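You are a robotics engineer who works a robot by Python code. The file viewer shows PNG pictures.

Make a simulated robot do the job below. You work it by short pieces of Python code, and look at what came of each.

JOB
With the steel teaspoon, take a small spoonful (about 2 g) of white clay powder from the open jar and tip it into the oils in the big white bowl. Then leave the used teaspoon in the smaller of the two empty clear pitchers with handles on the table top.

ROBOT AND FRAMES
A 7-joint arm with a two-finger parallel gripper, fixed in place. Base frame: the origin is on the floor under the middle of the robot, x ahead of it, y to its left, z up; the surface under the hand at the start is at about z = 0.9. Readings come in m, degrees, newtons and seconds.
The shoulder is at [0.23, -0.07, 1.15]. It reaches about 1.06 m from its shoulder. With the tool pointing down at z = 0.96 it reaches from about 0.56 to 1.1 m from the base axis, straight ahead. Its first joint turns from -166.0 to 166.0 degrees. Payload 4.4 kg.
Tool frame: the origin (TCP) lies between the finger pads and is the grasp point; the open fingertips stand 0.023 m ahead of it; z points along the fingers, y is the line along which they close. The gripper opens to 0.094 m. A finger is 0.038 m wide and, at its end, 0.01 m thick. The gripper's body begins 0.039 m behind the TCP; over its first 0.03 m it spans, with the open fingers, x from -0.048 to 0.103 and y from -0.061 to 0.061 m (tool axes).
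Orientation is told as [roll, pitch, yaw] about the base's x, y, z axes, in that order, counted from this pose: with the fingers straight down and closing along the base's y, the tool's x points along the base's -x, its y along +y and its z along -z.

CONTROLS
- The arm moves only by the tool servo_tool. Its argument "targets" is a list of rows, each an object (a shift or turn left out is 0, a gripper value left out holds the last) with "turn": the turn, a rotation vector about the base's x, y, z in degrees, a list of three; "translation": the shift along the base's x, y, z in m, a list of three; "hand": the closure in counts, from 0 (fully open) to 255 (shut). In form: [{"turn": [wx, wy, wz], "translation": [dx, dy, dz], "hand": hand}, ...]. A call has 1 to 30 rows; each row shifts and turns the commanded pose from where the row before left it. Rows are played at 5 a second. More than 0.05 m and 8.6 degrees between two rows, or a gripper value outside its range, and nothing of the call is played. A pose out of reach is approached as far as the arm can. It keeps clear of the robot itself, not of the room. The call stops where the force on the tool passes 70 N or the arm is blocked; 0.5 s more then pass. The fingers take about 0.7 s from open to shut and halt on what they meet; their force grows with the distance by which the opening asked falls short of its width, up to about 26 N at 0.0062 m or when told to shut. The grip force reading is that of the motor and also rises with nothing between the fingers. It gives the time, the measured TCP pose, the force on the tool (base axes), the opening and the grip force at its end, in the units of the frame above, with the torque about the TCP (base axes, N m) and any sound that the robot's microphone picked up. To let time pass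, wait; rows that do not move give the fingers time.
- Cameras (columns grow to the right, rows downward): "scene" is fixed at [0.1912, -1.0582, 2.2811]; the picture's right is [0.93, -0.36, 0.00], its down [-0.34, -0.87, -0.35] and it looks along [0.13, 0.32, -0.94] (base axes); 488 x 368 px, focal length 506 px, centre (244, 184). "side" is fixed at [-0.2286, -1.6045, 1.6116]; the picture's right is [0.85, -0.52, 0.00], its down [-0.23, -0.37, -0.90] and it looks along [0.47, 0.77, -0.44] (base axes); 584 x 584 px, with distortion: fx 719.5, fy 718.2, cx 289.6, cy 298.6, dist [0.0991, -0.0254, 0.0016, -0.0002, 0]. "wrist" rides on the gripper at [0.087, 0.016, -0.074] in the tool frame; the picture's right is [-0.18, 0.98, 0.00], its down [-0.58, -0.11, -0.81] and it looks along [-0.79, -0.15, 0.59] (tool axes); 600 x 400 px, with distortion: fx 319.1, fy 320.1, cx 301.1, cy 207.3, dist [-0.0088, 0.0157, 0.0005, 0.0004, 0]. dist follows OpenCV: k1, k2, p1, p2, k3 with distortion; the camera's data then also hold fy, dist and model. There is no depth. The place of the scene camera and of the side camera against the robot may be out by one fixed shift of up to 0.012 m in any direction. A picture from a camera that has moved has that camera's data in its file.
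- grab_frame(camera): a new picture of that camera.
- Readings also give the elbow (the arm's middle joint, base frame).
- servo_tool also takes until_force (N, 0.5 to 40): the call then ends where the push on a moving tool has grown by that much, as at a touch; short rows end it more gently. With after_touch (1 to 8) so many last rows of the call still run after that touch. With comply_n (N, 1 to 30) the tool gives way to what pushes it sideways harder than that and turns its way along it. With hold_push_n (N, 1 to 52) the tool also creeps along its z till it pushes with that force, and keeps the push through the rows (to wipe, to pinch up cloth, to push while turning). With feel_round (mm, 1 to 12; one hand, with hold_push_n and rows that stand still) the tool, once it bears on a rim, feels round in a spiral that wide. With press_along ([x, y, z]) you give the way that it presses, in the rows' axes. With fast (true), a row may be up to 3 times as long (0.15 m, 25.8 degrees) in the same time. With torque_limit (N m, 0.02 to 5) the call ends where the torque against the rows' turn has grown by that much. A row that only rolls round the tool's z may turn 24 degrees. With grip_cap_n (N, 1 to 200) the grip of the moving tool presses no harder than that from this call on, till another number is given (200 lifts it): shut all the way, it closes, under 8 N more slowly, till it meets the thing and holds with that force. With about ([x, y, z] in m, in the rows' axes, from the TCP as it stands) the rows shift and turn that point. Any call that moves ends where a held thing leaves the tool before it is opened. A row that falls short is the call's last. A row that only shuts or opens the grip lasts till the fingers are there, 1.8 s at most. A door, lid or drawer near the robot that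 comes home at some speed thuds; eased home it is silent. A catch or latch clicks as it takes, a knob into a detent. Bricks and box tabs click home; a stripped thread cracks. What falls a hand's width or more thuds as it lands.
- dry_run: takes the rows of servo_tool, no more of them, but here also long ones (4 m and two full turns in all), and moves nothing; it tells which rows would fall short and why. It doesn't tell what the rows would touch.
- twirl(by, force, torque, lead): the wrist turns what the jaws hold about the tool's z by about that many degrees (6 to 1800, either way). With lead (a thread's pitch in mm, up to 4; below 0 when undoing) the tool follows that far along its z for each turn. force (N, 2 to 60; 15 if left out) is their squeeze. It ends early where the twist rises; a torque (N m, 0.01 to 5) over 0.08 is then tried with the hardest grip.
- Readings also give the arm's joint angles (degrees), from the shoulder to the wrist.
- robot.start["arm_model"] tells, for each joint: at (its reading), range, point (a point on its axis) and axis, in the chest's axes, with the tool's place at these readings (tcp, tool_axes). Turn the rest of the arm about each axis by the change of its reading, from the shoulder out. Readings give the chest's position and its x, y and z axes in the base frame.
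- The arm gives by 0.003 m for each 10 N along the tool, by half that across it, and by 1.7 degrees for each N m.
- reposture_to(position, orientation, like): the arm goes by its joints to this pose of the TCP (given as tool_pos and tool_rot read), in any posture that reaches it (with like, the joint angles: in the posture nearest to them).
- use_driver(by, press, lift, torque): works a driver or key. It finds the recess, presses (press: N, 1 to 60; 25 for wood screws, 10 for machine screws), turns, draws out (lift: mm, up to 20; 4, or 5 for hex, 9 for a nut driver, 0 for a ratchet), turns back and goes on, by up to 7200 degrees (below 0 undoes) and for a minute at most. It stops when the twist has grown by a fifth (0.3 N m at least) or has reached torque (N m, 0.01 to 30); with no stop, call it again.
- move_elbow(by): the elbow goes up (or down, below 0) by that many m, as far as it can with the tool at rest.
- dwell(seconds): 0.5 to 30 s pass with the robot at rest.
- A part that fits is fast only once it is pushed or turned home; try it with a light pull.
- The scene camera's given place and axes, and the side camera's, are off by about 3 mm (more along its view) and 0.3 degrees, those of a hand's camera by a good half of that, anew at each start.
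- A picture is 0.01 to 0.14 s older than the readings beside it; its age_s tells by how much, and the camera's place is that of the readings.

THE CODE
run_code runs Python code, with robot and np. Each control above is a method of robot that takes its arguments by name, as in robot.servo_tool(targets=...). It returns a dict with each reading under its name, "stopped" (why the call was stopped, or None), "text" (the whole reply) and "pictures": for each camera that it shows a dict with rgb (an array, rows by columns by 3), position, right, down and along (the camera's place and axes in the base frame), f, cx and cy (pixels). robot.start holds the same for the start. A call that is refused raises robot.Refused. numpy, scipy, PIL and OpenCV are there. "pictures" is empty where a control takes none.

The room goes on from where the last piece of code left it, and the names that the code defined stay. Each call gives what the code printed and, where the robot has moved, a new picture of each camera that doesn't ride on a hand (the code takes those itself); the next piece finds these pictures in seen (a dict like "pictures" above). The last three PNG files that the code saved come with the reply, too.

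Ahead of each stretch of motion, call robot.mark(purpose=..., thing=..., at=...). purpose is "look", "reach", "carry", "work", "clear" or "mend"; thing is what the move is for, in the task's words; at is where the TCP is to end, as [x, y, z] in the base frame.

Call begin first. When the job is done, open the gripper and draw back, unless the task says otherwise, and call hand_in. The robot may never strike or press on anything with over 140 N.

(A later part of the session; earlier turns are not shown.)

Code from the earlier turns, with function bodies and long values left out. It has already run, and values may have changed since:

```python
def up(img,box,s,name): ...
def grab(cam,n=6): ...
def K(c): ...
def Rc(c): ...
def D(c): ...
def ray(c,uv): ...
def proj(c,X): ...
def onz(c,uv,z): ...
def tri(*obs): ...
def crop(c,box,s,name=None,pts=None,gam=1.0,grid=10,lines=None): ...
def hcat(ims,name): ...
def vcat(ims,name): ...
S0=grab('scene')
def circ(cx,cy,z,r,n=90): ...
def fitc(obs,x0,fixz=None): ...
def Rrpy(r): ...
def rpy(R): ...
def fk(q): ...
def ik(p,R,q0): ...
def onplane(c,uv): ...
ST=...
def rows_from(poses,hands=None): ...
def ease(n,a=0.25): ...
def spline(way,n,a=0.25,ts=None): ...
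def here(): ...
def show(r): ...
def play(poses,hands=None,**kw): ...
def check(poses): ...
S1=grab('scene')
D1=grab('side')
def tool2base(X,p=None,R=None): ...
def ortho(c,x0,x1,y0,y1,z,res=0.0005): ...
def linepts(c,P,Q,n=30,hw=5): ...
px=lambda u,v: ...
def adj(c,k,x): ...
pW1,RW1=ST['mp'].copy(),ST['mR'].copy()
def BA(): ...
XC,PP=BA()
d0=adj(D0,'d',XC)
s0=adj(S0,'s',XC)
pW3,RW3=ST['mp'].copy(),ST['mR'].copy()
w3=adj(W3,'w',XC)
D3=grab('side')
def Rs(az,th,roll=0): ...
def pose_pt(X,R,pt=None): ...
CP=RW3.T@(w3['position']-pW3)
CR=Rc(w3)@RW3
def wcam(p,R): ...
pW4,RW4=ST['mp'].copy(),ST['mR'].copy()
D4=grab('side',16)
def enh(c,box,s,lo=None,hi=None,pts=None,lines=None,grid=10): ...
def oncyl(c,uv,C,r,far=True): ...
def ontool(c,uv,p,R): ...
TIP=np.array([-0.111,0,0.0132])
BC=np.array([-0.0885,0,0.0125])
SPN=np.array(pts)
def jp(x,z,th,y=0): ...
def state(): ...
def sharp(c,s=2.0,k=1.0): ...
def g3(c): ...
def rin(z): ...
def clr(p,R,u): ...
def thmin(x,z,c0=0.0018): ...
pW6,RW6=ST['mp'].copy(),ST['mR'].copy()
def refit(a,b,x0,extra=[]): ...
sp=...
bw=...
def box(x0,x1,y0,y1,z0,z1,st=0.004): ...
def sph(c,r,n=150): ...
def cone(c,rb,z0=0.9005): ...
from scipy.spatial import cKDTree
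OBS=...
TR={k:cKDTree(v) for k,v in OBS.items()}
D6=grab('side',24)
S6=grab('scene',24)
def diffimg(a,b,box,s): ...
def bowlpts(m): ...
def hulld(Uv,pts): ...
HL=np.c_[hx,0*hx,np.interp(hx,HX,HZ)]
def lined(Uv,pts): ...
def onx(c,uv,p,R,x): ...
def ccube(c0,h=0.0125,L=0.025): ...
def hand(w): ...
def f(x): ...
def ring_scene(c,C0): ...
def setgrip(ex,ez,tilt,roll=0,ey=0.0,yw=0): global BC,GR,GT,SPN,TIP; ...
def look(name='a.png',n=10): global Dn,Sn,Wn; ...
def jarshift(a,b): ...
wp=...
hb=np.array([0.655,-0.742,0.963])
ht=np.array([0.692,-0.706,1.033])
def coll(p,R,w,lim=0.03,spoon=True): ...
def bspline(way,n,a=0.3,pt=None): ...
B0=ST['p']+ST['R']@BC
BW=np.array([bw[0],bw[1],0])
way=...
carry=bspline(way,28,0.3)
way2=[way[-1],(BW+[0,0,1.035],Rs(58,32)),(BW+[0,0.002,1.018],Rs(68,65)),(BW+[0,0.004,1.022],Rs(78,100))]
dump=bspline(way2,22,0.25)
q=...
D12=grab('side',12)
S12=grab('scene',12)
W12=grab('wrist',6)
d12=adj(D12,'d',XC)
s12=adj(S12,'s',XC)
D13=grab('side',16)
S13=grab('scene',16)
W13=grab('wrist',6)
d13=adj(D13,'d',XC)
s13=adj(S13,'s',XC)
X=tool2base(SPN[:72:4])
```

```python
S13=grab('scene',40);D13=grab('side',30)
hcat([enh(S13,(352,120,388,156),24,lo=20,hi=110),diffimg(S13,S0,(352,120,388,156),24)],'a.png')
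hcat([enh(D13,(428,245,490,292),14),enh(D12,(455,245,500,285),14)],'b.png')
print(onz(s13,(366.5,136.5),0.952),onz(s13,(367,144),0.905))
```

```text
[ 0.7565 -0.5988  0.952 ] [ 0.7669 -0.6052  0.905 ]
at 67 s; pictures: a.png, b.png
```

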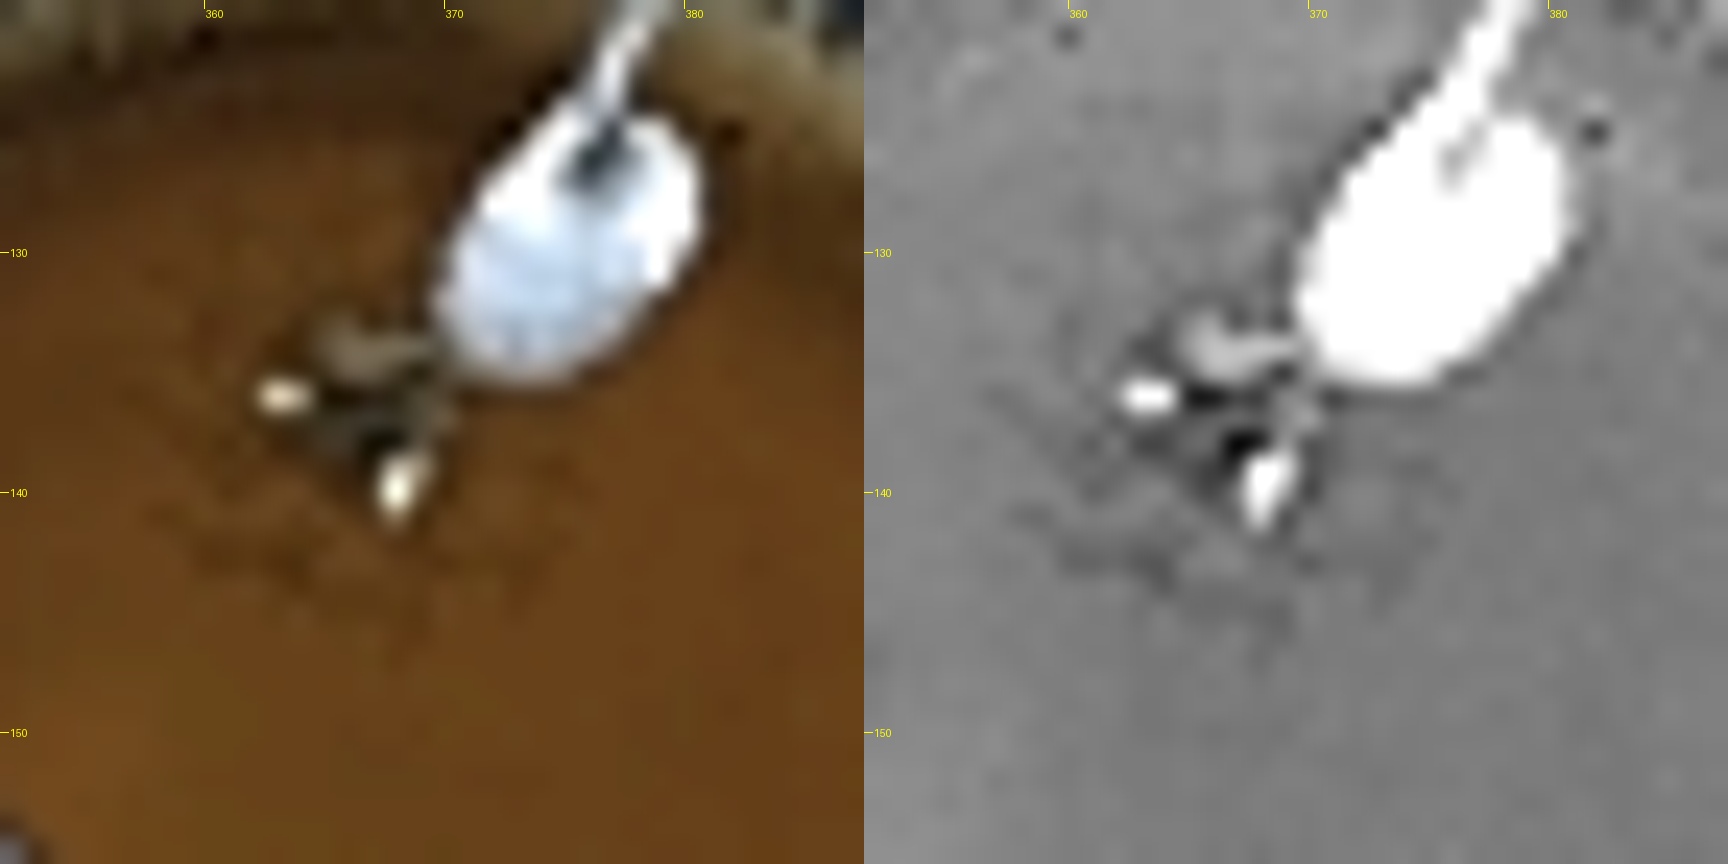

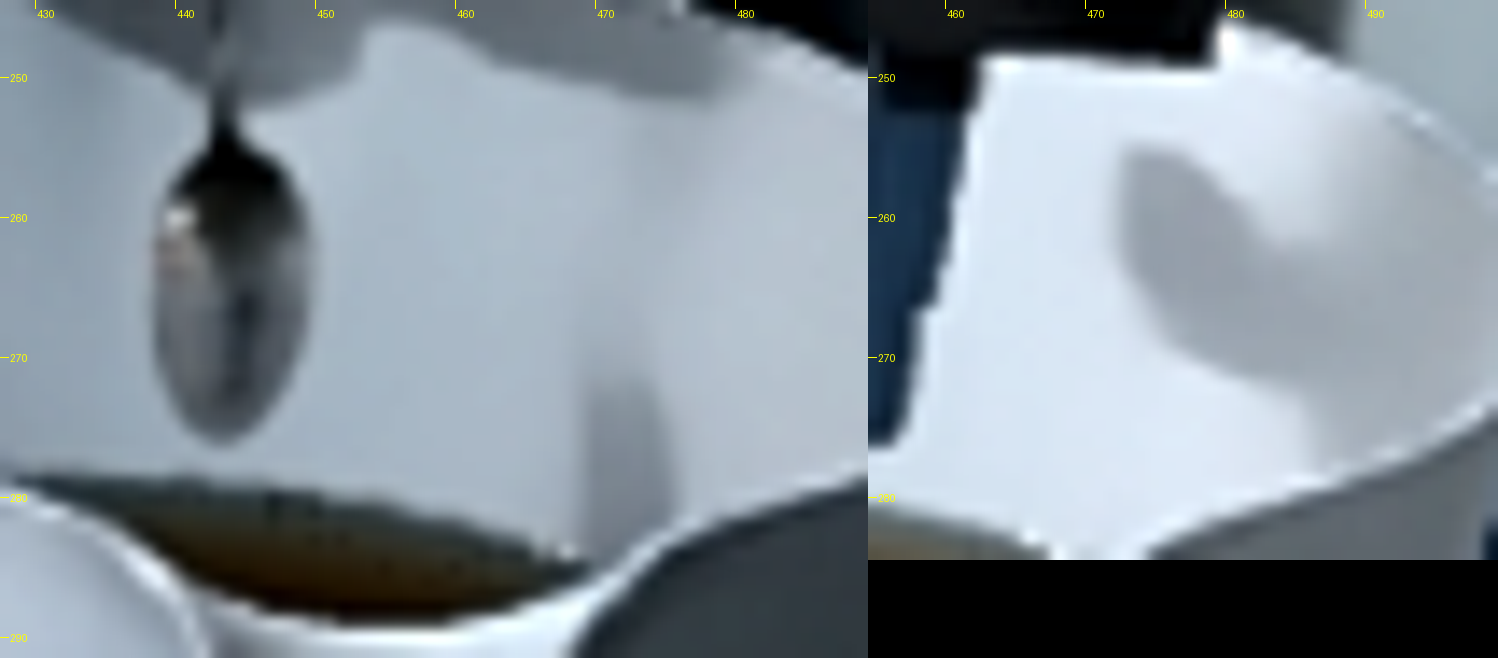

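```python
ssp=tri((s0,(203.7,263)),(d0,(241.5,386.5)));print('spout',ssp)
hnd=tri((s0,(168,304)),(d0,(189.5,441)));print('handle',hnd)
PC=np.array([sp[0],sp[1],0])
a0=np.arctan2(*(ssp[0][:2]-sp[:2])[::-1])
def pit():
    o=[]
    for z in np.arange(0.902,sp[2]+.0001,0.002):
        t=np.linspace(0,2*np.pi,160);k=(z-0.902)/(sp[2]-0.902);r=0.033+(sp[3]-0.033)*k
        da=np.abs((t-a0+np.pi)%(2*np.pi)-np.pi);r=r+np.maximum(0,1-da/0.6)*max(0,(k-.6)/.4)*0.018
        o.append(np.c_[sp[0]+r*np.cos(t),sp[1]+r*np.sin(t),0*t+z])
    return np.vstack(o)
OBS['small']=pit();TR['small']=cKDTree(OBS['small'])
H20=np.vstack(list(hand(0.018).values()))
def inside(X):
    r=np.hypot(X[:,0]-sp[0],X[:,1]-sp[1]);rw=0.032+(sp[3]-0.001-0.032)*(X[:,2]-0.902)/(sp[2]-0.902);m=X[:,2]<sp[2]+0.002
    return (rw-r)[m].min() if m.any() else 1
HF=hand(0.018)['fing']
for psi in (30,78):
  u=np.array([np.cos(np.radians(psi)),np.sin(np.radians(psi)),0])
  for th in (46,50,54,58,62,66,70):
    best=None
    for x in np.arange(0.010,0.034,0.002):
        for z in np.arange(0.904,0.96,0.001):
            p,R=pose_pt(PC+u*x+[0,0,z],Rs(psi,th))
            if inside(p+SPN@R.T)<0.003 or inside(p+HF@R.T)<0.003: continue
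            if TR['small'].query(p+H20@R.T,distance_upper_bound=0.01)[0].min()>0.004 and (p+hand(0.018)['body']@R.T)[:,2].min()>sp[2]-0.01:
                if best is None or z<best[1]:best=(round(x,3),round(z,3),np.round(p+R@(GR@HL[-1]+GT)-PC,3))
                break
    print(psi,th,best)
```

```text
spout (array([ 0.1936, -0.7882,  1.0136]), [0.0001, 0.0001])
handle (array([ 0.0783, -0.8502,  0.9992]), [0.0015, 0.0015])
30 46 (np.float64(0.022), np.float64(0.956), array([-0.07 , -0.041,  1.05 ]))
30 50 (np.float64(0.02), np.float64(0.951), array([-0.066, -0.038,  1.052]))
30 54 (np.float64(0.016), np.float64(0.946), array([-0.063, -0.037,  1.053]))
30 58 (np.float64(0.032), np.float64(0.939), array([-0.043, -0.025,  1.052]))
30 62 (np.float64(0.03), np.float64(0.929), array([-0.037, -0.022,  1.048]))
30 66 (np.float64(0.024), np.float64(0.926), array([-0.035, -0.02 ,  1.05 ]))
30 70 (np.float64(0.03), np.float64(0.916), array([-0.022, -0.013,  1.044]))
78 46 (np.float64(0.022), np.float64(0.956), array([-0.017, -0.079,  1.05 ]))
78 50 (np.float64(0.02), np.float64(0.951), array([-0.016, -0.075,  1.052]))
78 54 (np.float64(0.016), np.float64(0.946), array([-0.015, -0.071,  1.053]))
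78 58 (np.float64(0.032), np.float64(0.939), array([-0.01 , -0.048,  1.052]))
78 62 (np.float64(0.03), np.float64(0.929), array([-0.009, -0.042,  1.048]))
78 66 (np.float64(0.03), np.float64(0.913), array([-0.007, -0.034,  1.037]))
78 70 (np.float64(0.02), np.float64(0.916), array([-0.007, -0.035,  1.044]))
at 67 s; pictures: none, as the robot has not moved
```

```python
PSI=86;uu=np.array([np.cos(np.radians(PSI)),np.sin(np.radians(PSI)),0]);vv=np.array([-uu[1],uu[0],0]);RP=Rs(PSI,68)
T0=ST['p']+ST['R']@TIP
way=[(T0,ST['R']),(T0+[-0.012,-0.004,0.055],Rs(79,94)),(np.array([0.65,-0.655,1.078]),Rs(80,86)),(np.array([0.36,-0.745,1.072]),Rs(84,74)),(PC+uu*0.020+[0.022,0.005,1.045],Rs(PSI,68.5)),(PC+uu*0.018+[0,0,1.005],RP),(PC+uu*0.021+[0,0,0.965],RP)]
go=bspline(way,30,0.22,pt=TIP)
q=ST['q']
for p,R in go:
    q,e=ik(p,R,q);print(p+R@TIP,np.round(q),round(e,1),coll(p,R,0.0083,0.022))
check(go)
```

```text
[ 0.758  -0.6159  1.0031] [  0.  65. -50.  92. -83.  54. -28.] 0.0 {'body-bowl': 0.0172}
[ 0.7574 -0.6161  1.0136] [  0.  64. -50.  93. -84.  53. -29.] 0.0 {}
[ 0.7551 -0.6168  1.0295] [  0.  62. -50.  93. -84.  51. -31.] 0.0 {}
[ 0.7503 -0.6184  1.0466] [  1.  59. -51.  94. -85.  49. -32.] 0.0 {}
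[ 0.7425 -0.6211  1.0578] [  1.  57. -51.  95. -86.  47. -33.] 0.0 {}
[ 0.7241 -0.628   1.0664] [  2.  55. -52.  97. -88.  44. -32.] 0.0 {}
[ 0.6968 -0.6382  1.0733] [  3.  53. -53.  99. -91.  41. -30.] 0.0 {}
[ 0.6668 -0.6491  1.0773] [  5.  51. -54. 102. -95.  38. -27.] 0.0 {}
[ 0.6394 -0.6586  1.078 ] [   6.   50.  -54.  104. -100.   35.  -23.] 0.0 {}
[ 0.6124 -0.6677  1.0779] [   8.   48.  -54.  106. -106.   34.  -19.] 0.0 {}
[ 0.5845 -0.6769  1.0776] [  11.   47.  -54.  108. -113.   33.  -15.] 0.0 {}
[ 0.5561 -0.6861  1.0772] [  14.   45.  -52.  110. -120.   33.  -10.] 0.0 {}
[ 0.5271 -0.6953  1.0767] [  18.   43.  -51.  111. -126.   32.   -7.] 0.0 {}
[ 0.4976 -0.7045  1.0761] [  22.   41.  -49.  112. -133.   32.   -3.] 0.0 {}
[ 0.4679 -0.7136  1.0754] [  27.   39.  -47.  113. -139.   32.   -0.] 0.0 {}
[ 0.4379 -0.7226  1.0746] [  31.   38.  -45.  113. -145.   32.    2.] 0.0 {}
[ 0.4079 -0.7314  1.0737] [  36.   37.  -43.  113. -151.   32.    5.] 0.0 {}
[ 0.3778 -0.74    1.0726] [  41.   36.  -41.  113. -157.   32.    8.] 0.0 {}
[ 0.3476 -0.7484  1.0715] [  47.   35.  -38.  113. -163.   31.   10.] 0.0 {}
[ 0.315  -0.7569  1.0699] [  59.   32.  -27.  112. -164.   32.    4.] 0.0 {}
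[ 0.2808 -0.7654  1.0675] [  75.   31.  -11.  111. -164.   33.   -5.] 0.0 {}
[ 0.2468 -0.7737  1.0642] [  91.   31.    5.  110. -164.   33.  -13.] 0.0 {}
[ 0.2145 -0.7816  1.0597] [ 105.   33.   18.  108. -164.   33.  -21.] 0.0 {}
[ 0.1855 -0.7889  1.0538] [ 114.   36.   27.  106. -164.   31.  -28.] 0.0 {}
[ 0.1622 -0.7953  1.0465] [ 120.   39.   33.  105. -164.   30.  -32.] 0.0 {}
[ 0.1436 -0.801   1.0282] [ 124.   43.   38.  103. -164.   31.  -37.] 0.0 {}
[ 0.1363 -0.8034  1.0021] [ 127.   48.   42.  103. -164.   33.  -42.] 0.0 {}
[ 0.1364 -0.8025  0.9826] [ 129.   51.   45.  103. -164.   35.  -45.] 0.0 {}
[ 0.1365 -0.8011  0.9696] [ 131.   53.   47.  104. -164.   37.  -48.] 0.0 {'spoon-small': 0.0193}
[ 0.1365 -0.8004  0.965 ] [ 132.   54.   48.  104. -164.   37.  -49.] 0.0 {'spoon-small': 0.0182}
max step 0.035698736029042784 2.119807089849648 30
every row is in reach
at 67 s; pictures: scene, side
```

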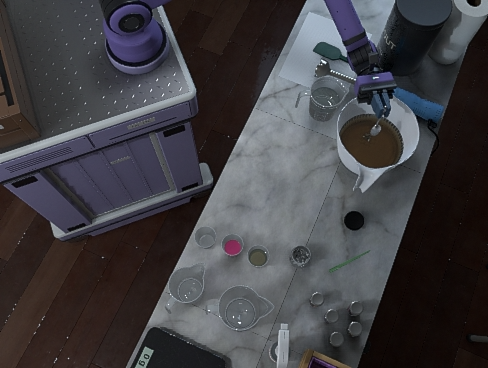

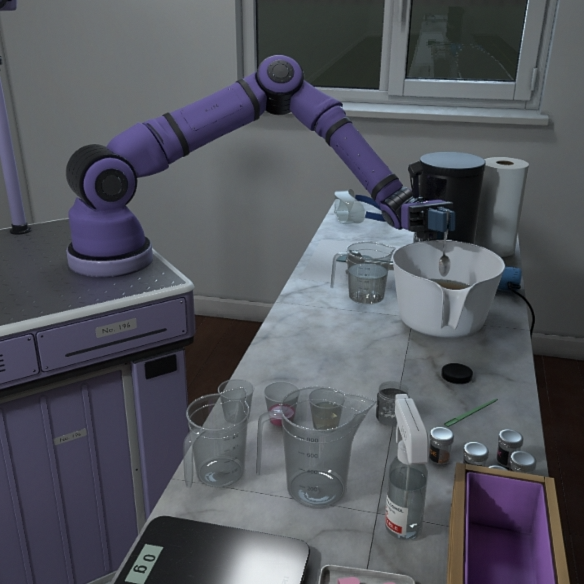

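```python
for PSI in (55,62,68):
    uu=np.array([np.cos(np.radians(PSI)),np.sin(np.radians(PSI)),0]);RP=Rs(PSI,68)
    p,R=pose_pt(PC+uu*0.027+[0,0,0.914],RP);print(PSI,coll(p,R,0.018,0.02),inside(p+SPN@R.T),inside(p+HF@R.T))
    Hb=box(-.048,-.028,-.025,.025,-.1,-.06);print(' motor box',TR['small'].query(p+Hb@R.T)[0].min())
PSI=62;uu=np.array([np.cos(np.radians(PSI)),np.sin(np.radians(PSI)),0]);vv=np.array([-uu[1],uu[0],0]);RP=Rs(PSI,68)
way=[(T0,ST['R']),(T0+[-0.012,-0.004,0.055],Rs(77,93)),(np.array([0.65,-0.655,1.078]),Rs(73,83)),(np.array([0.36,-0.745,1.072]),Rs(65,71)),(PC+uu*0.020+[0.022,0.005,1.045],Rs(PSI,68)),(PC+uu*0.018+[0,0,1.005],RP),(PC+uu*0.021+[0,0,0.965],RP)]
go=bspline(way,30,0.22,pt=TIP)
q=ST['q']
for p,R in go:
    q,e=ik(p,R,q);print(p+R@TIP,np.round(q),round(e,1),coll(p,R,0.0083,0.022))
check(go)
# the motor box, seen in the side pictures
MBX=np.array([[x,y,z] for x in(-.048,-.028) for y in(-.025,.025) for z in(-.06,-.1)])
hcat([enh(D1,(250,245,315,310),10,pts=proj(adj(D1,'d',XC),tool2base(MBX,pW1,RW1))),enh(S1,(228,120,275,170),13,pts=proj(adj(S1,'s',XC),tool2base(MBX,pW1,RW1))),enh(D3,(270,275,330,335),10,pts=proj(adj(D3,'d',XC),tool2base(MBX,pW3,RW3)))],'a.png')
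```

```text
55 {'fing-small': 0.0067, 'body-small': 0.0039, 'spoon-small': 0.0072} 0.0061888196454669385 0.005281510770691847
 motor box 0.003926925263007783
62 {'fing-small': 0.0067, 'body-small': 0.0061, 'spoon-small': 0.0072} 0.006188819645466904 0.00528151077069193
 motor box 0.006380004141288807
68 {'fing-small': 0.0067, 'body-small': 0.0061, 'spoon-small': 0.0072} 0.006188819645467046 0.005281510770691833
 motor box 0.008894554828748541
[ 0.758  -0.6159  1.0029] [  0.  65. -50.  92. -83.  54. -29.] 0.0 {'body-bowl': 0.0171}
[ 0.7575 -0.6161  1.013 ] [  0.  64. -50.  92. -83.  53. -30.] 0.0 {}
[ 0.7553 -0.6168  1.0284] [  1.  62. -50.  92. -83.  52. -32.] 0.0 {}
[ 0.7508 -0.6183  1.0452] [  1.  59. -50.  93. -83.  50. -34.] 0.0 {}
[ 0.7439 -0.6206  1.0567] [  2.  57. -49.  93. -82.  49. -37.] 0.0 {}
[ 0.7283 -0.6264  1.065 ] [  3.  55. -49.  94. -82.  47. -38.] 0.0 {}
[ 0.7044 -0.6353  1.0719] [  5.  53. -50.  96. -82.  45. -39.] 0.0 {}
[ 0.6767 -0.6455  1.0764] [  7.  51. -50.  97. -83.  42. -39.] 0.0 {}
[ 0.6498 -0.6551  1.078 ] [  8.  49. -50.  99. -84.  39. -39.] 0.0 {}
[ 0.6242 -0.6637  1.0779] [ 10.  49. -51. 101. -85.  37. -38.] 0.0 {}
[ 0.5976 -0.6725  1.0777] [ 11.  48. -52. 102. -87.  35. -36.] 0.0 {}
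[ 0.5701 -0.6813  1.0774] [ 13.  47. -53. 104. -90.  33. -34.] 0.0 {}
[ 0.5419 -0.6903  1.077 ] [ 15.  47. -54. 105. -92.  30. -32.] 0.0 {}
[ 0.5131 -0.6992  1.0764] [ 17.  46. -54. 106. -95.  28. -30.] 0.0 {}
[ 0.4837 -0.7082  1.0758] [ 20.  46. -55. 107. -99.  26. -28.] 0.0 {}
[ 0.4539 -0.7172  1.075 ] [  23.   45.  -55.  107. -103.   24.  -25.] 0.0 {}
[ 0.4239 -0.7262  1.0742] [  26.   44.  -54.  108. -107.   23.  -22.] 0.0 {}
[ 0.3937 -0.7351  1.0732] [  30.   44.  -53.  108. -111.   22.  -20.] 0.0 {}
[ 0.3634 -0.744   1.0721] [  34.   43.  -52.  107. -115.   20.  -18.] 0.0 {}
[ 0.3317 -0.7531  1.0708] [  38.   42.  -50.  107. -120.   21.  -15.] 0.0 {}
[ 0.2974 -0.7627  1.0686] [  44.   41.  -47.  107. -126.   21.  -12.] 0.0 {}
[ 0.2623 -0.7723  1.0654] [  49.   41.  -44.  106. -131.   21.  -10.] 0.0 {}
[ 0.2284 -0.7815  1.0608] [  55.   40.  -41.  105. -136.   21.   -7.] 0.0 {}
[ 0.1974 -0.79    1.0548] [  60.   41.  -39.  103. -140.   21.   -5.] 0.0 {}
[ 0.1721 -0.7971  1.0473] [  64.   41.  -37.  102. -143.   21.   -4.] 0.0 {}
[ 0.1519 -0.803   1.0295] [  68.   43.  -34.  101. -146.   22.   -2.] 0.0 {}
[ 0.1435 -0.8054  1.0024] [  70.   45.  -31.  101. -148.   25.    0.] 0.0 {}
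[ 0.1438 -0.8047  0.9826] [  71.   46.  -30.  101. -149.   26.    2.] 0.0 {}
[ 0.1445 -0.8034  0.9695] [  71.   47.  -30.  101. -149.   28.    2.] 0.0 {'spoon-small': 0.0194}
[ 0.1449 -0.8028  0.965 ] [  71.   48.  -29.  102. -149.   28.    3.] 0.0 {'spoon-small': 0.0182}
max step 0.03738686444500735 2.567113873925216 30
every row is in reach
at 67 s; pictures: scene, side, a.png
```

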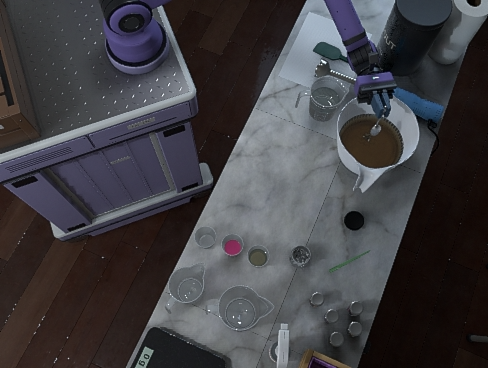

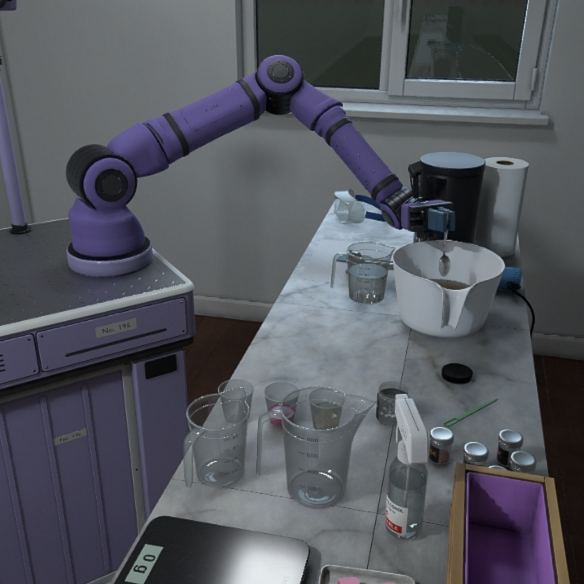

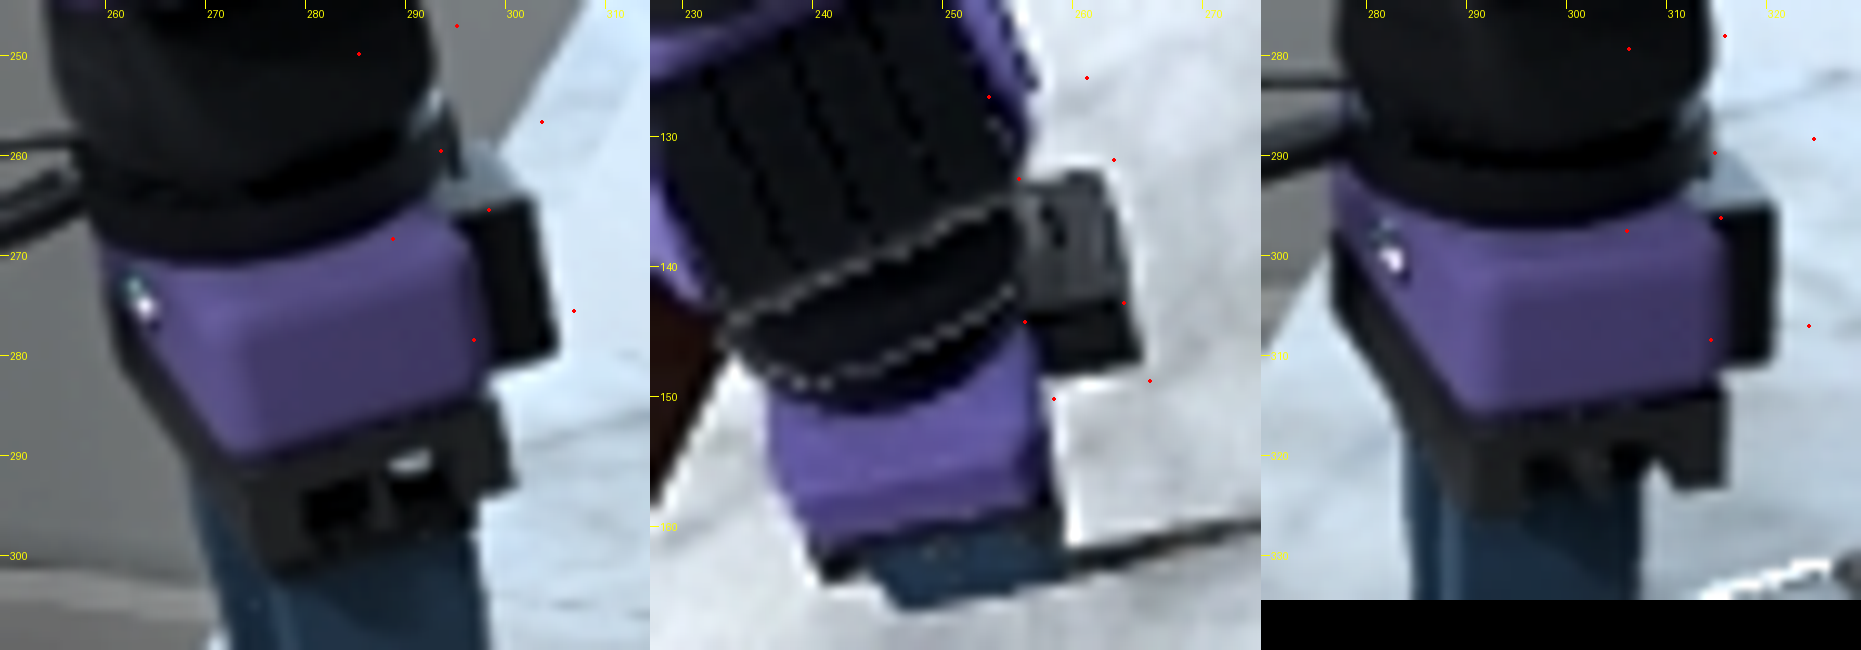

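```python
def tritool(obs):
    A_=np.zeros((3,3));b=np.zeros(3);Rr=[]
    for c,k,p,R,uv in obs:
        o,d=ray(adj(c,k,XC),uv);o=R.T@(o-p);d=R.T@d;M=np.eye(3)-np.outer(d,d);A_+=M;b+=M@o;Rr.append((o,M))
    X=np.linalg.solve(A_,b);return X,[round(float(np.linalg.norm(M@(X-o))),4) for o,M in Rr]
print('box low corner',tritool([(D1,'d',pW1,RW1,(305.2,280)),(S1,'s',pW1,RW1,(265.3,147.3)),(D3,'d',pW3,RW3,(320.7,310.5))]))
print('box top corner',tritool([(D1,'d',pW1,RW1,(302.6,264.3)),(S1,'s',pW1,RW1,(263.7,142.5)),(D3,'d',pW3,RW3,(321,294.7))]))
print('box top other',tritool([(D1,'d',pW1,RW1,(298,258.5)),(S1,'s',pW1,RW1,(262.3,132.7)),(D3,'d',pW3,RW3,(316,289))]))
print('rail low front',tritool([(D1,'d',pW1,RW1,(301.2,293)),(D3,'d',pW3,RW3,(316,323.3)),(D6,'d',pW6,RW6,(428.8,371.5)),(D4,'d',pW4,RW4,(393,301)),(S6,'s',pW6,RW6,(315.5,263))]) )
print('rail back',onx(w3,(57,343),pW3,RW3,0.024),onx(w3,(90,262),pW3,RW3,0.024),onx(w3,(500,223),pW3,RW3,0.024))
def hand(w):
    h=w/2+.001;f=[]
    for s in(1,-1): f+=[box(-.0187,.0187,s*h,s*(h+.010),.004,.023,.002),box(-.0187,.0187,s*h,s*(h+.0132),-.025,.004,.002),box(-.02,.02,s*h,s*(h+.015),-.039,-.025,.002)]
    return {'fing':np.vstack(f),'body':np.vstack([box(-.024,.024,-.054,.054,-.063,-.039,.002),box(-.028,.028,-.052,.052,-.102,-.058,.003)]),'mbox':box(-.048,-.024,-.02,.02,-.09,-.047,.002),
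     'cam':np.vstack([CP+[0,-.002,0]+box(-.0125,.0125,-.0125,.0125,-.025,0.002,.003)@CR]+[sph(np.array([.03,.005,-.11])*(1-t)+np.array([.09,.018,-.088])*t,.006,20) for t in np.linspace(0,1,8)]),
     'wrist':np.vstack([sph([0,0,-.125],.040),sph([0,0,-.177],.055,300)])}
H18=np.vstack(list(hand(0.018).values()));HF=hand(0.018)['fing']
for psi in (62,68,74):
  u=np.array([np.cos(np.radians(psi)),np.sin(np.radians(psi)),0])
  for th in (68,72,76,80,84):
    best=None
    for x in (0.022,0.026,0.029):
        for z in np.arange(0.908,0.95,0.001):
            p,R=pose_pt(PC+u*x+[0,0,z],Rs(psi,th))
            if inside(p+SPN@R.T)<0.003 or inside(p+HF@R.T)<0.003: continue
            if TR['small'].query(p+H18@R.T,distance_upper_bound=0.01)[0].min()>0.004:
                if best is None or z<best[1]:best=(round(x,3),round(float(z),3))
                break
    print(psi,th,best)
```

```text
box low corner (array([-0.0457, -0.0144, -0.0469]), [0.0007, 0.0004, 0.0011])
box top corner (array([-0.0456, -0.0151, -0.0813]), [0.0009, 0.0007, 0.0015])
box top other (array([-0.046 ,  0.0136, -0.0809]), [0.0007, 0.0009, 0.0015])
rail low front (array([-0.0246, -0.0436, -0.0355]), [0.003, 0.0019, 0.0038, 0.0045, 0.0118])
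rail back [ 0.024  -0.0473 -0.0568] [ 0.024  -0.048  -0.0373] [ 0.024   0.0497 -0.0371]
62 68 (0.022, 0.932)
62 72 (0.029, 0.923)
62 76 (0.026, 0.914)
62 80 (0.029, 0.915)
62 84 (0.026, 0.915)
68 68 (0.029, 0.93)
68 72 (0.029, 0.915)
68 76 (0.026, 0.914)
68 80 (0.026, 0.915)
68 84 (0.022, 0.916)
74 68 (0.029, 0.924)
74 72 (0.029, 0.913)
74 76 (0.022, 0.914)
74 80 (0.022, 0.915)
74 84 (0.022, 0.916)
at 67 s; pictures: none, as the robot has not moved
```

```python
PSI=63;uu=np.array([np.cos(np.radians(PSI)),np.sin(np.radians(PSI)),0]);vv=np.array([-uu[1],uu[0],0]);RP=Rs(PSI,76)
way=[(T0,ST['R']),(T0+[-0.012,-0.004,0.055],Rs(77,94)),(np.array([0.65,-0.655,1.078]),Rs(73,86)),(np.array([0.36,-0.745,1.072]),Rs(66,78)),(PC+uu*0.020+[0.022,0.005,1.045],Rs(PSI,76)),(PC+uu*0.019+[0,0,1.005],RP),(PC+uu*0.023+[0,0,0.95],RP)]
go=bspline(way,30,0.22,pt=TIP)
q=ST['q'];worst={}
for p,R in go:
    q,e=ik(p,R,q)
    for k,v in coll(p,R,0.0083,0.022).items(): worst[k]=min(v,worst.get(k,1))
print(np.round(q),worst)
dr=robot.dry_run(targets=rows_from(go))['text'];print(dr)
if 'every row' in dr and min(worst.values())>0.008 and q[4]>-160:
    robot.mark(purpose='carry',thing='used teaspoon to the smaller empty clear pitcher',at=[float(x) for x in pose_pt(PC+uu*0.026+[0,0,0.914],RP)[0]])
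    r=play(go)
    D14=grab('side',12);S14=grab('scene',24);W14=grab('wrist',6);pW14,RW14=ST['mp'].copy(),ST['mR'].copy()
    d14=adj(D14,'d',XC);s14=adj(S14,'s',XC);w14=adj(W14,'w',XC);X=tool2base(np.r_[SPN[:72:6],SPN[576::10]])
    hcat([crop(D14,(175,330,285,495),6,pts=proj(d14,X),lines=[proj(d14,circ(*sp))],gam=.8),crop(S14,(155,240,220,315),11,lines=[proj(s14,circ(*sp))],gam=.7)],'a.png')
    crop(W14,(0,0,600,300),3,'b.png',gam=.8,grid=20,lines=[proj(w14,circ(*sp))])
    hcat([enh(S14,(352,120,388,156),20,lo=20,hi=110),diffimg(S14,S0,(352,120,388,156),20)],'c.png')
    print((tool2base(TIP)-PC)@np.array([uu,vv,[0,0,1]]).T)
```

```text
[  65.   52.  -37.  106. -153.   38.   14.] {'mbox-bowl': 0.0182, 'spoon-small': 0.0147, 'mbox-small': 0.0197}
every row is in reach
clock: 73.1
tool_pos: [0.1354, -0.8211, 1.0641]
tool_rot: [1.1, 76.1, 64.3]
wrist_force: [-0.6, 0.7, -0.6]
moment: [0.02, -0.04, 0.04]
width: 0.0083
grip_force: 26.5
joint angles: [64.1, 52.3, -37.8, 106.0, -153.8, 38.3, 14.9]
elbow: [0.3749, -0.4338, 1.4098]
joints allow a turn about the tool's z of: [250.0, -210.0]
chest position: [0.2311, -0.0017, 1.1497]
chest axes: [[1.0, -0.0001, -0.0009], [0.0001, 1.0, 0.0014], [0.0009, -0.0014, 1.0]]
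aim [ 0.1352 -0.8212  1.0639] [-0. 76. 63.]
[0.023  0.0004 0.9501]
at 73 s; pictures: scene, side, a.png, b.png, c.png
```

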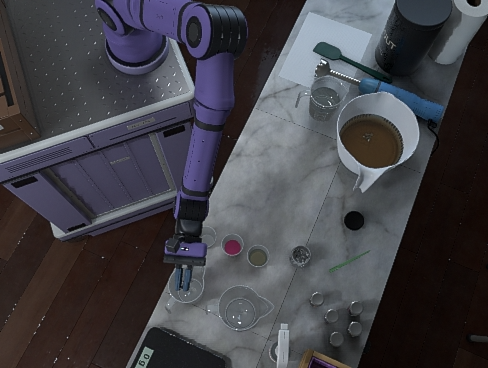

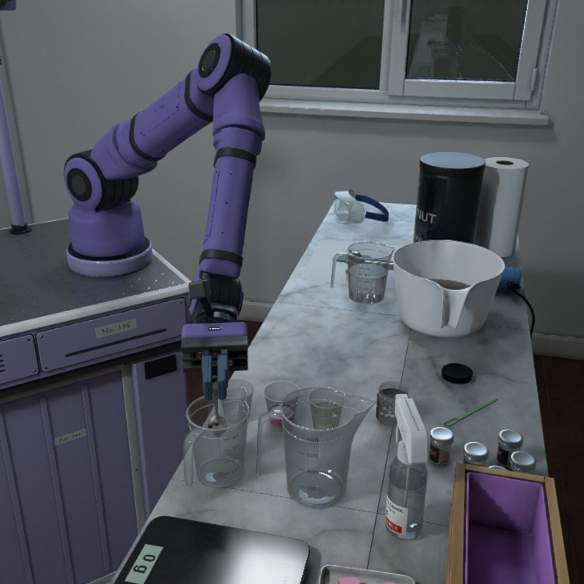

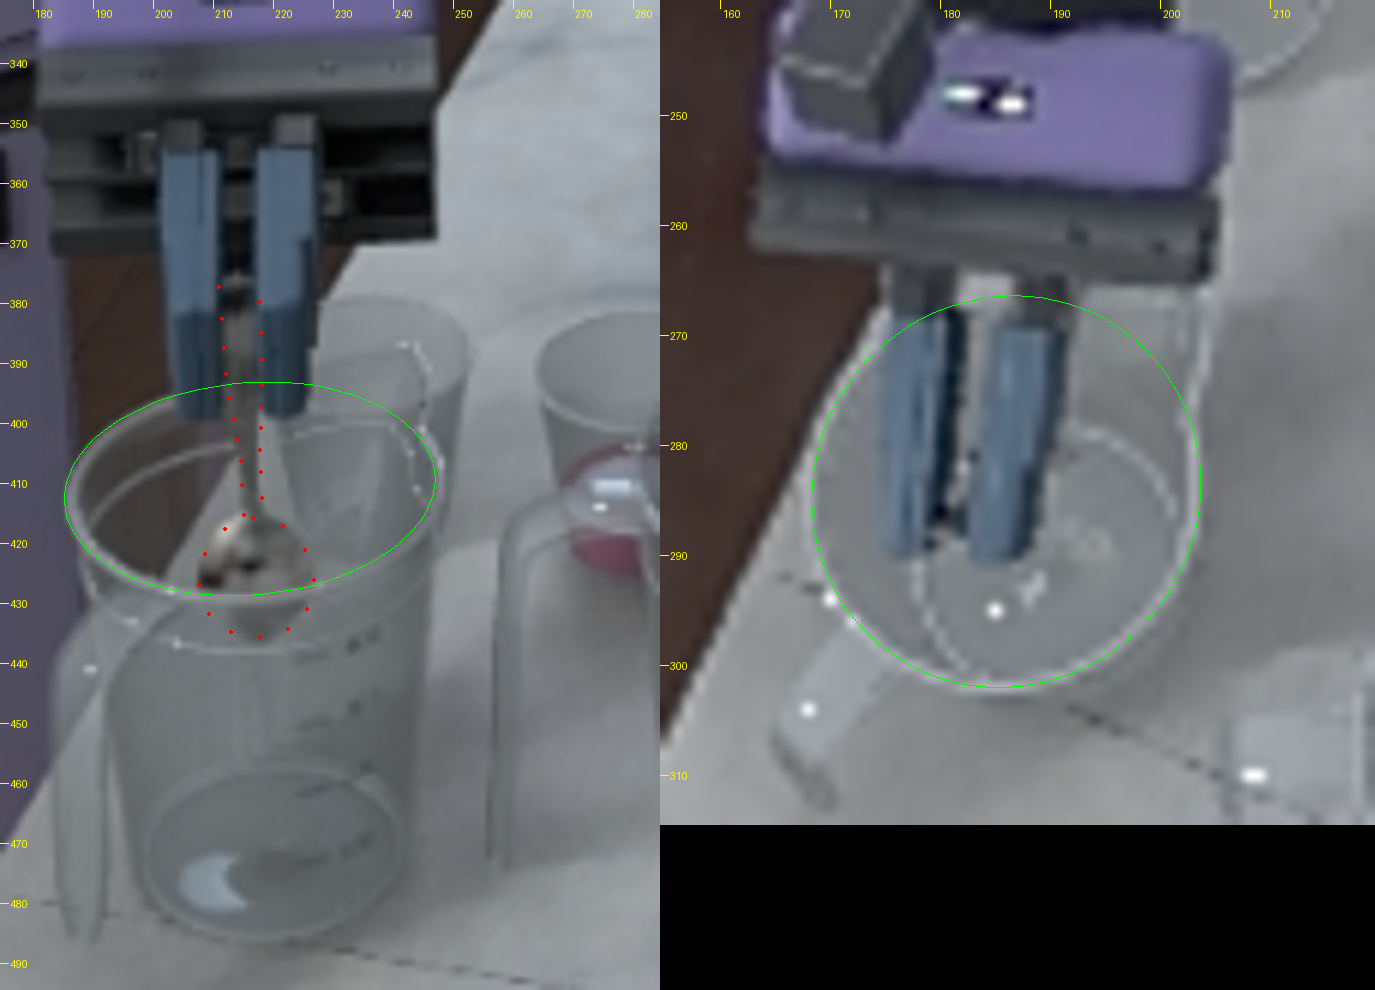

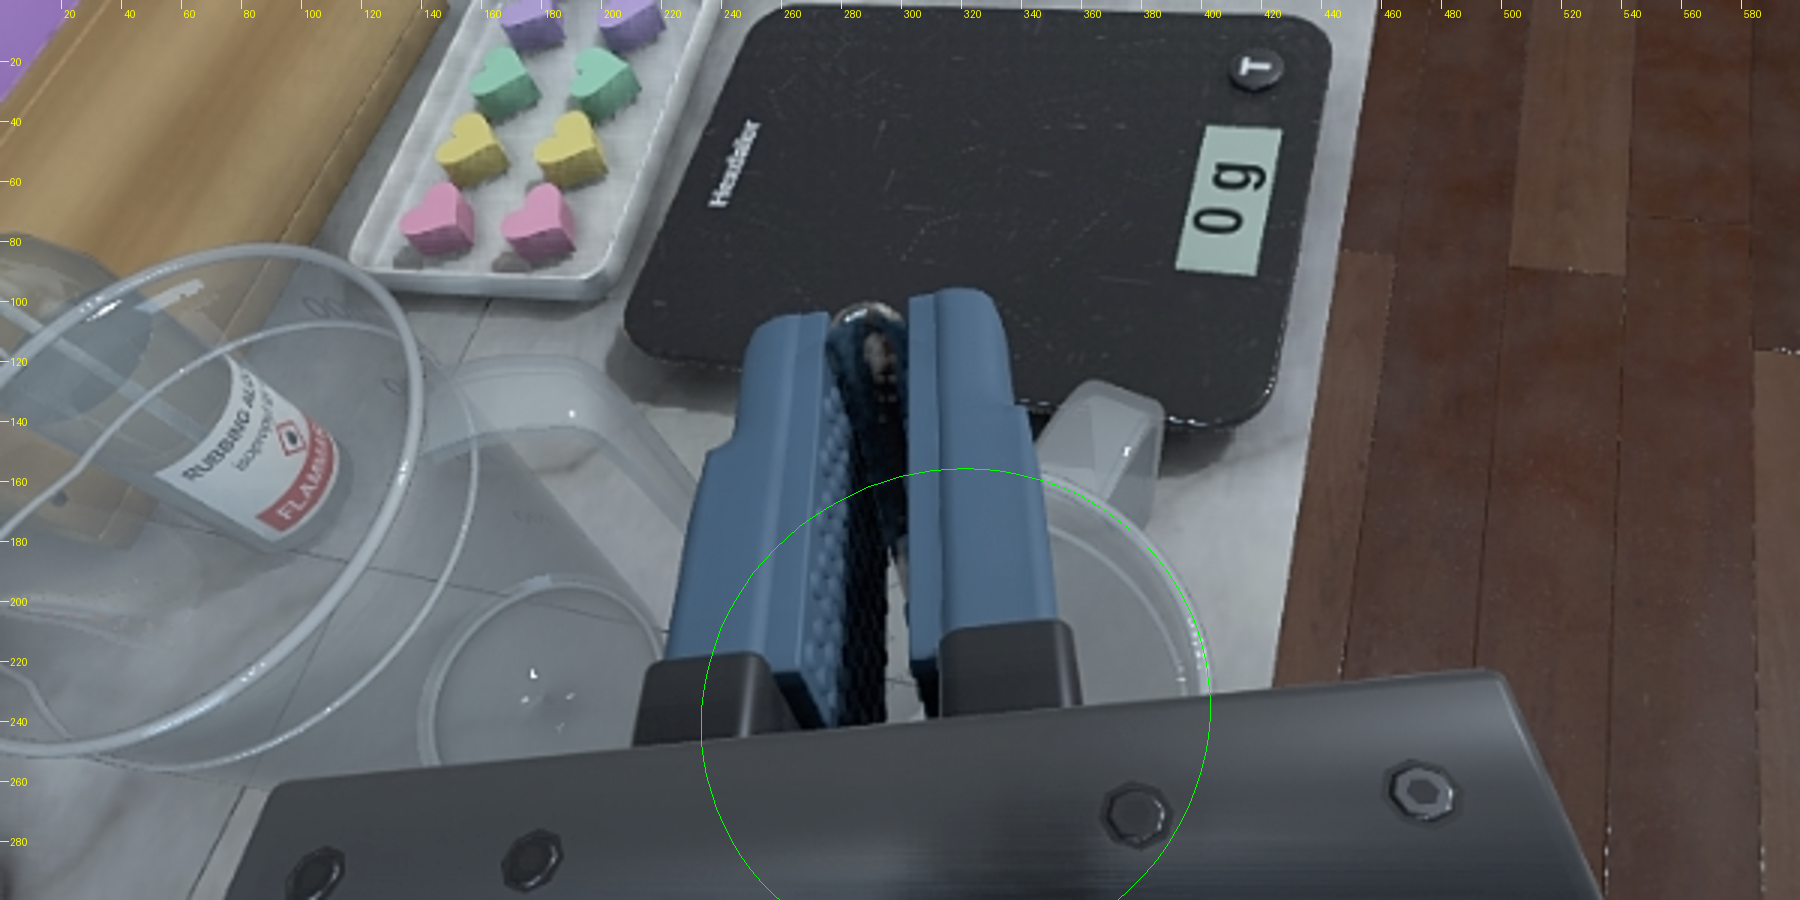

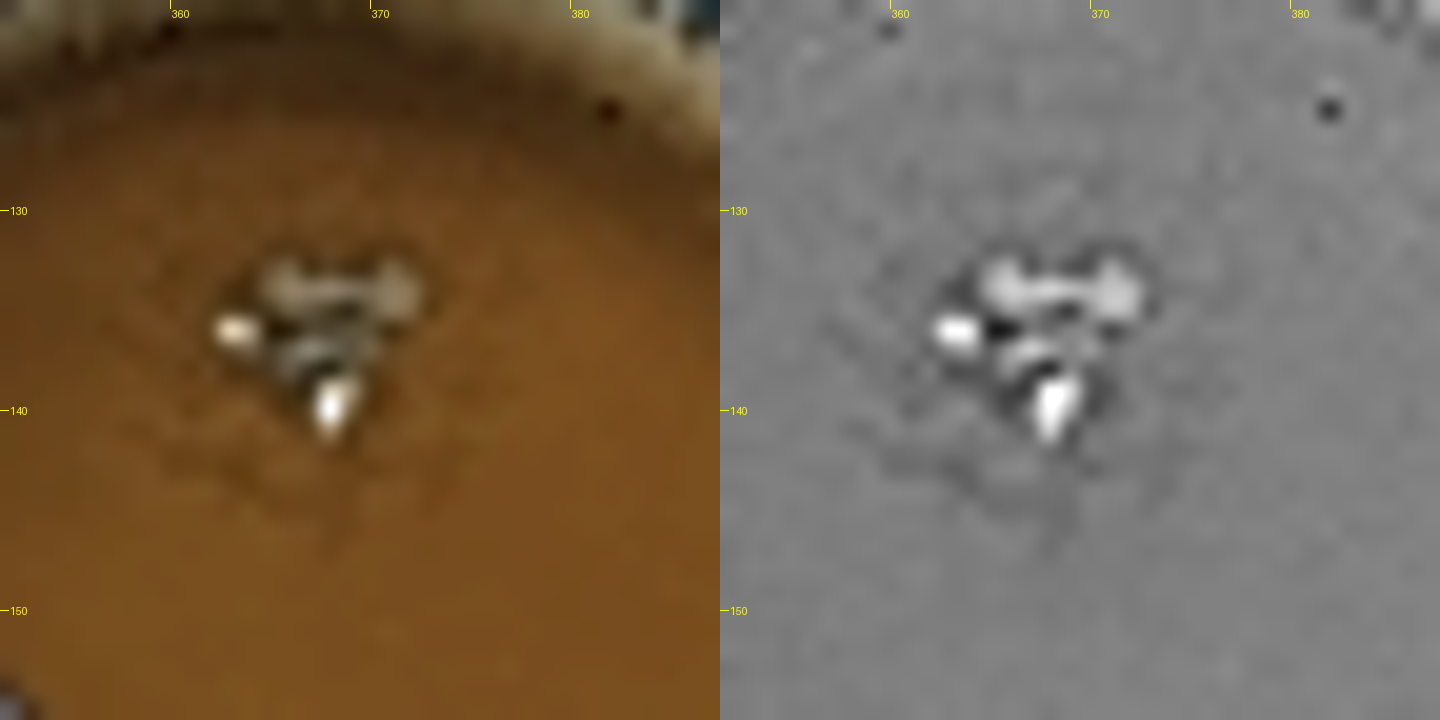

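```python
T1=ST['p']+ST['R']@TIP;T2=PC+uu*0.026+[0,0,0.9135]
dn=bspline([(T1,RP),(T2,RP)],9,0.3,pt=TIP)
print(coll(*dn[-1],0.018,0.015))
robot.mark(purpose='carry',thing='used teaspoon into the smaller empty clear pitcher',at=[float(x) for x in dn[-1][0]])
r=play(dn,until_force=3.0)
D15=grab('side',10);S15=grab('scene',10);d15=adj(D15,'d',XC);s15=adj(S15,'s',XC);X=tool2base(np.r_[SPN[:72:6],SPN[576::10]])
hcat([crop(D15,(175,350,285,495),7,pts=proj(d15,X),lines=[proj(d15,circ(*sp))],gam=.8),crop(S15,(155,240,220,315),11,lines=[proj(s15,circ(*sp))],gam=.7)],'a.png')
print((tool2base(TIP)-PC)@np.array([uu,vv,[0,0,1]]).T,coll(ST['mp'],ST['mR'],0.018,0.015))
```

```text
{'fing-small': 0.0048, 'body-small': 0.0036, 'mbox-small': 0.0047, 'spoon-small': 0.0081}
clock: 75.2
tool_pos: [0.1356, -0.8185, 1.0263]
tool_rot: [1.1, 76.0, 64.3]
wrist_force: [0.6, -0.3, -0.1]
moment: [-0.02, -0.03, -0.02]
width: 0.0083
grip_force: 26.0
joint angles: [65.0, 55.7, -36.3, 105.7, -153.0, 41.1, 16.0]
elbow: [0.379, -0.4449, 1.3852]
joints allow a turn about the tool's z of: [240.0, -220.0]
chest position: [0.2311, -0.0017, 1.1497]
chest axes: [[1.0, 0.0, -0.0009], [0.0, 1.0, 0.0014], [0.0009, -0.0014, 1.0]]
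aim [ 0.1365 -0.8185  1.0274] [-0. 76. 63.]
[0.0256 0.0014 0.9124] {'fing-small': 0.0038, 'body-small': 0.0024, 'mbox-small': 0.0043, 'spoon-small': 0.0083}
at 75 s; pictures: scene, side, a.png
```

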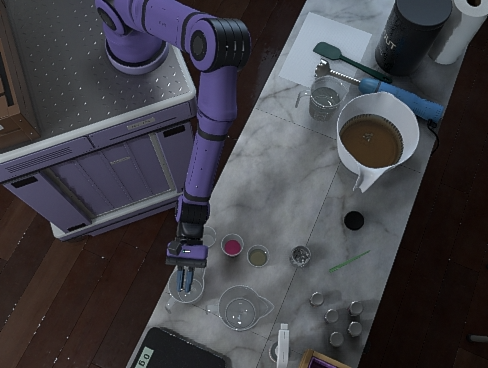

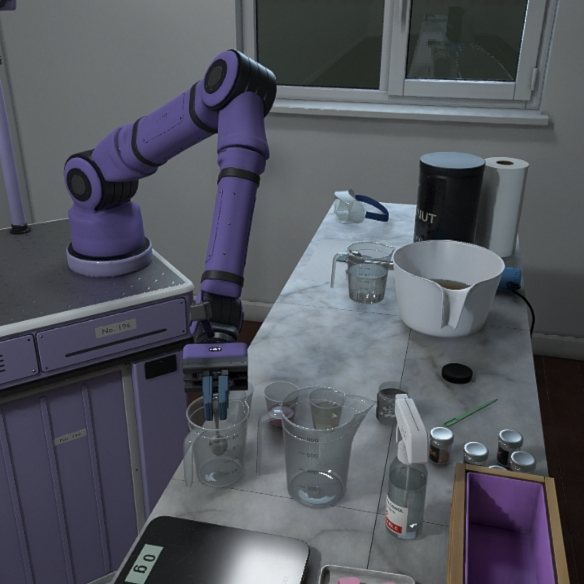

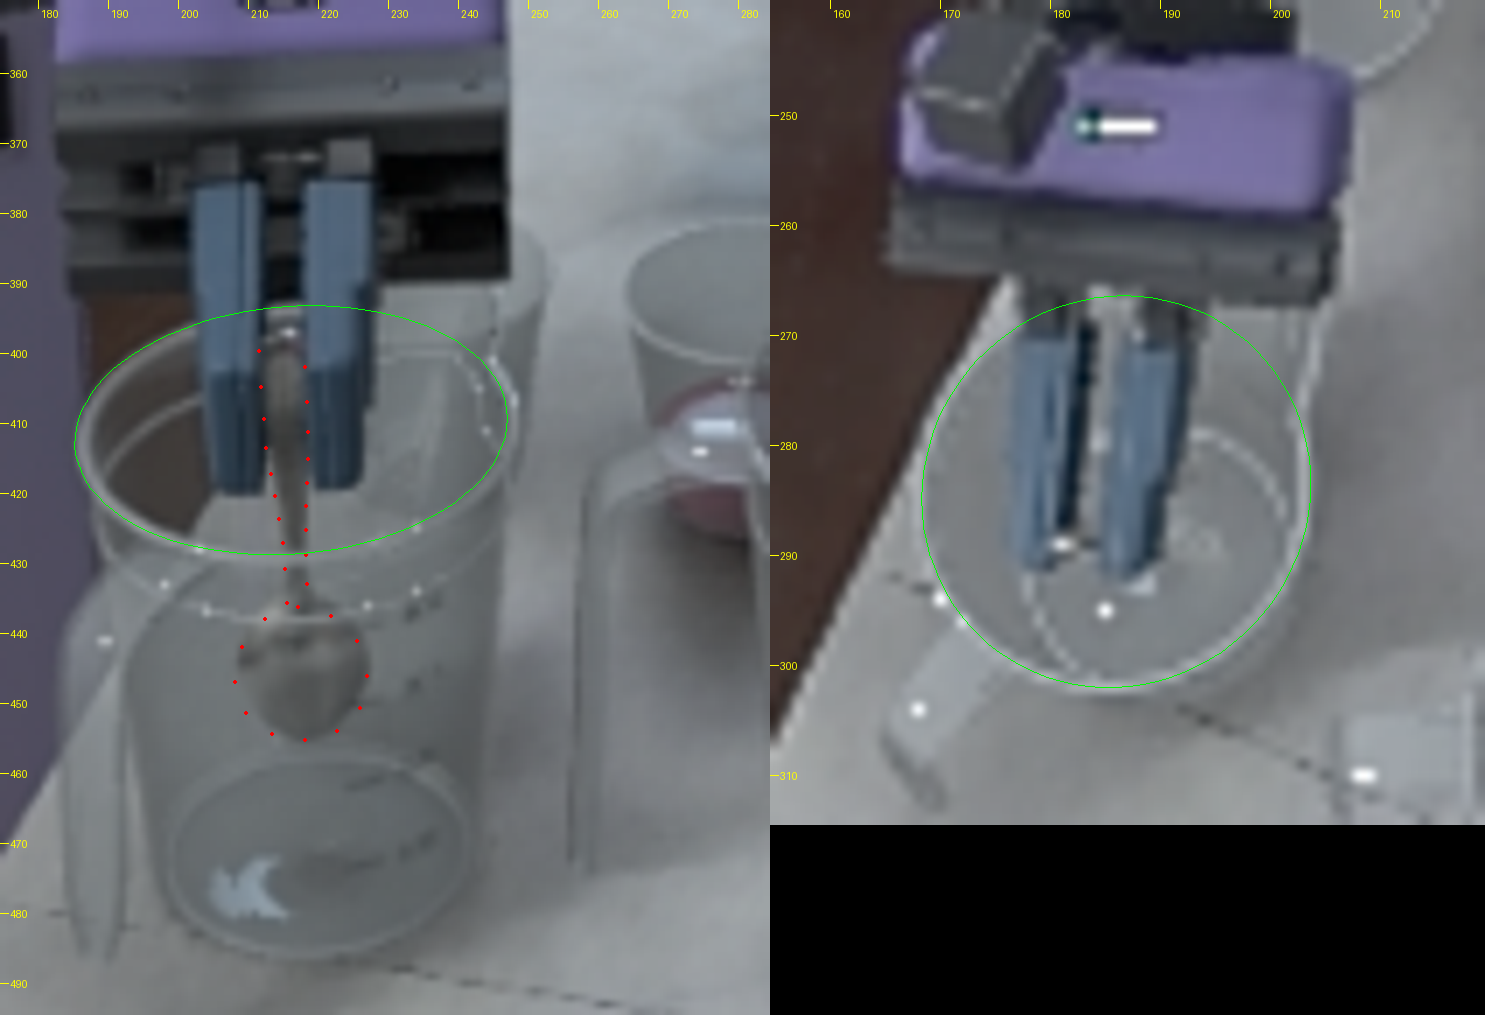

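```python
robot.mark(purpose='clear',thing='used teaspoon in the smaller pitcher',at=[float(x) for x in ST['p']])
r=play([here()]*5,hands=[240,233,224,212,206])
D16=grab('side',8);W16=grab('wrist',4)
hcat([crop(D16,(175,350,285,495),7,lines=[proj(d15,circ(*sp))],gam=.8),crop(W16,(200,60,440,260),4,gam=.7,grid=0)],'a.png')
```

```text
clock: 76.4
tool_pos: [0.1358, -0.8188, 1.0275]
tool_rot: [0.3, 75.9, 63.3]
wrist_force: [-0.3, 0.4, 0.2]
mean force: [-0.21, 0.14, -0.16]
moment: [-0.02, -0.03, -0.04]
width: 0.0183
grip_force: 0.0
joint angles: [65.0, 55.5, -36.1, 105.8, -153.0, 41.0, 16.1]
elbow: [0.3784, -0.4436, 1.385]
joints allow a turn about the tool's z of: [240.0, -220.0]
chest position: [0.2312, -0.0017, 1.1497]
chest axes: [[1.0, 0.0, -0.0009], [0.0, 1.0, 0.0014], [0.0009, -0.0014, 1.0]]
aim [ 0.1365 -0.8185  1.0274] [-0. 76. 63.]
at 76 s; pictures: scene, side, a.png
```

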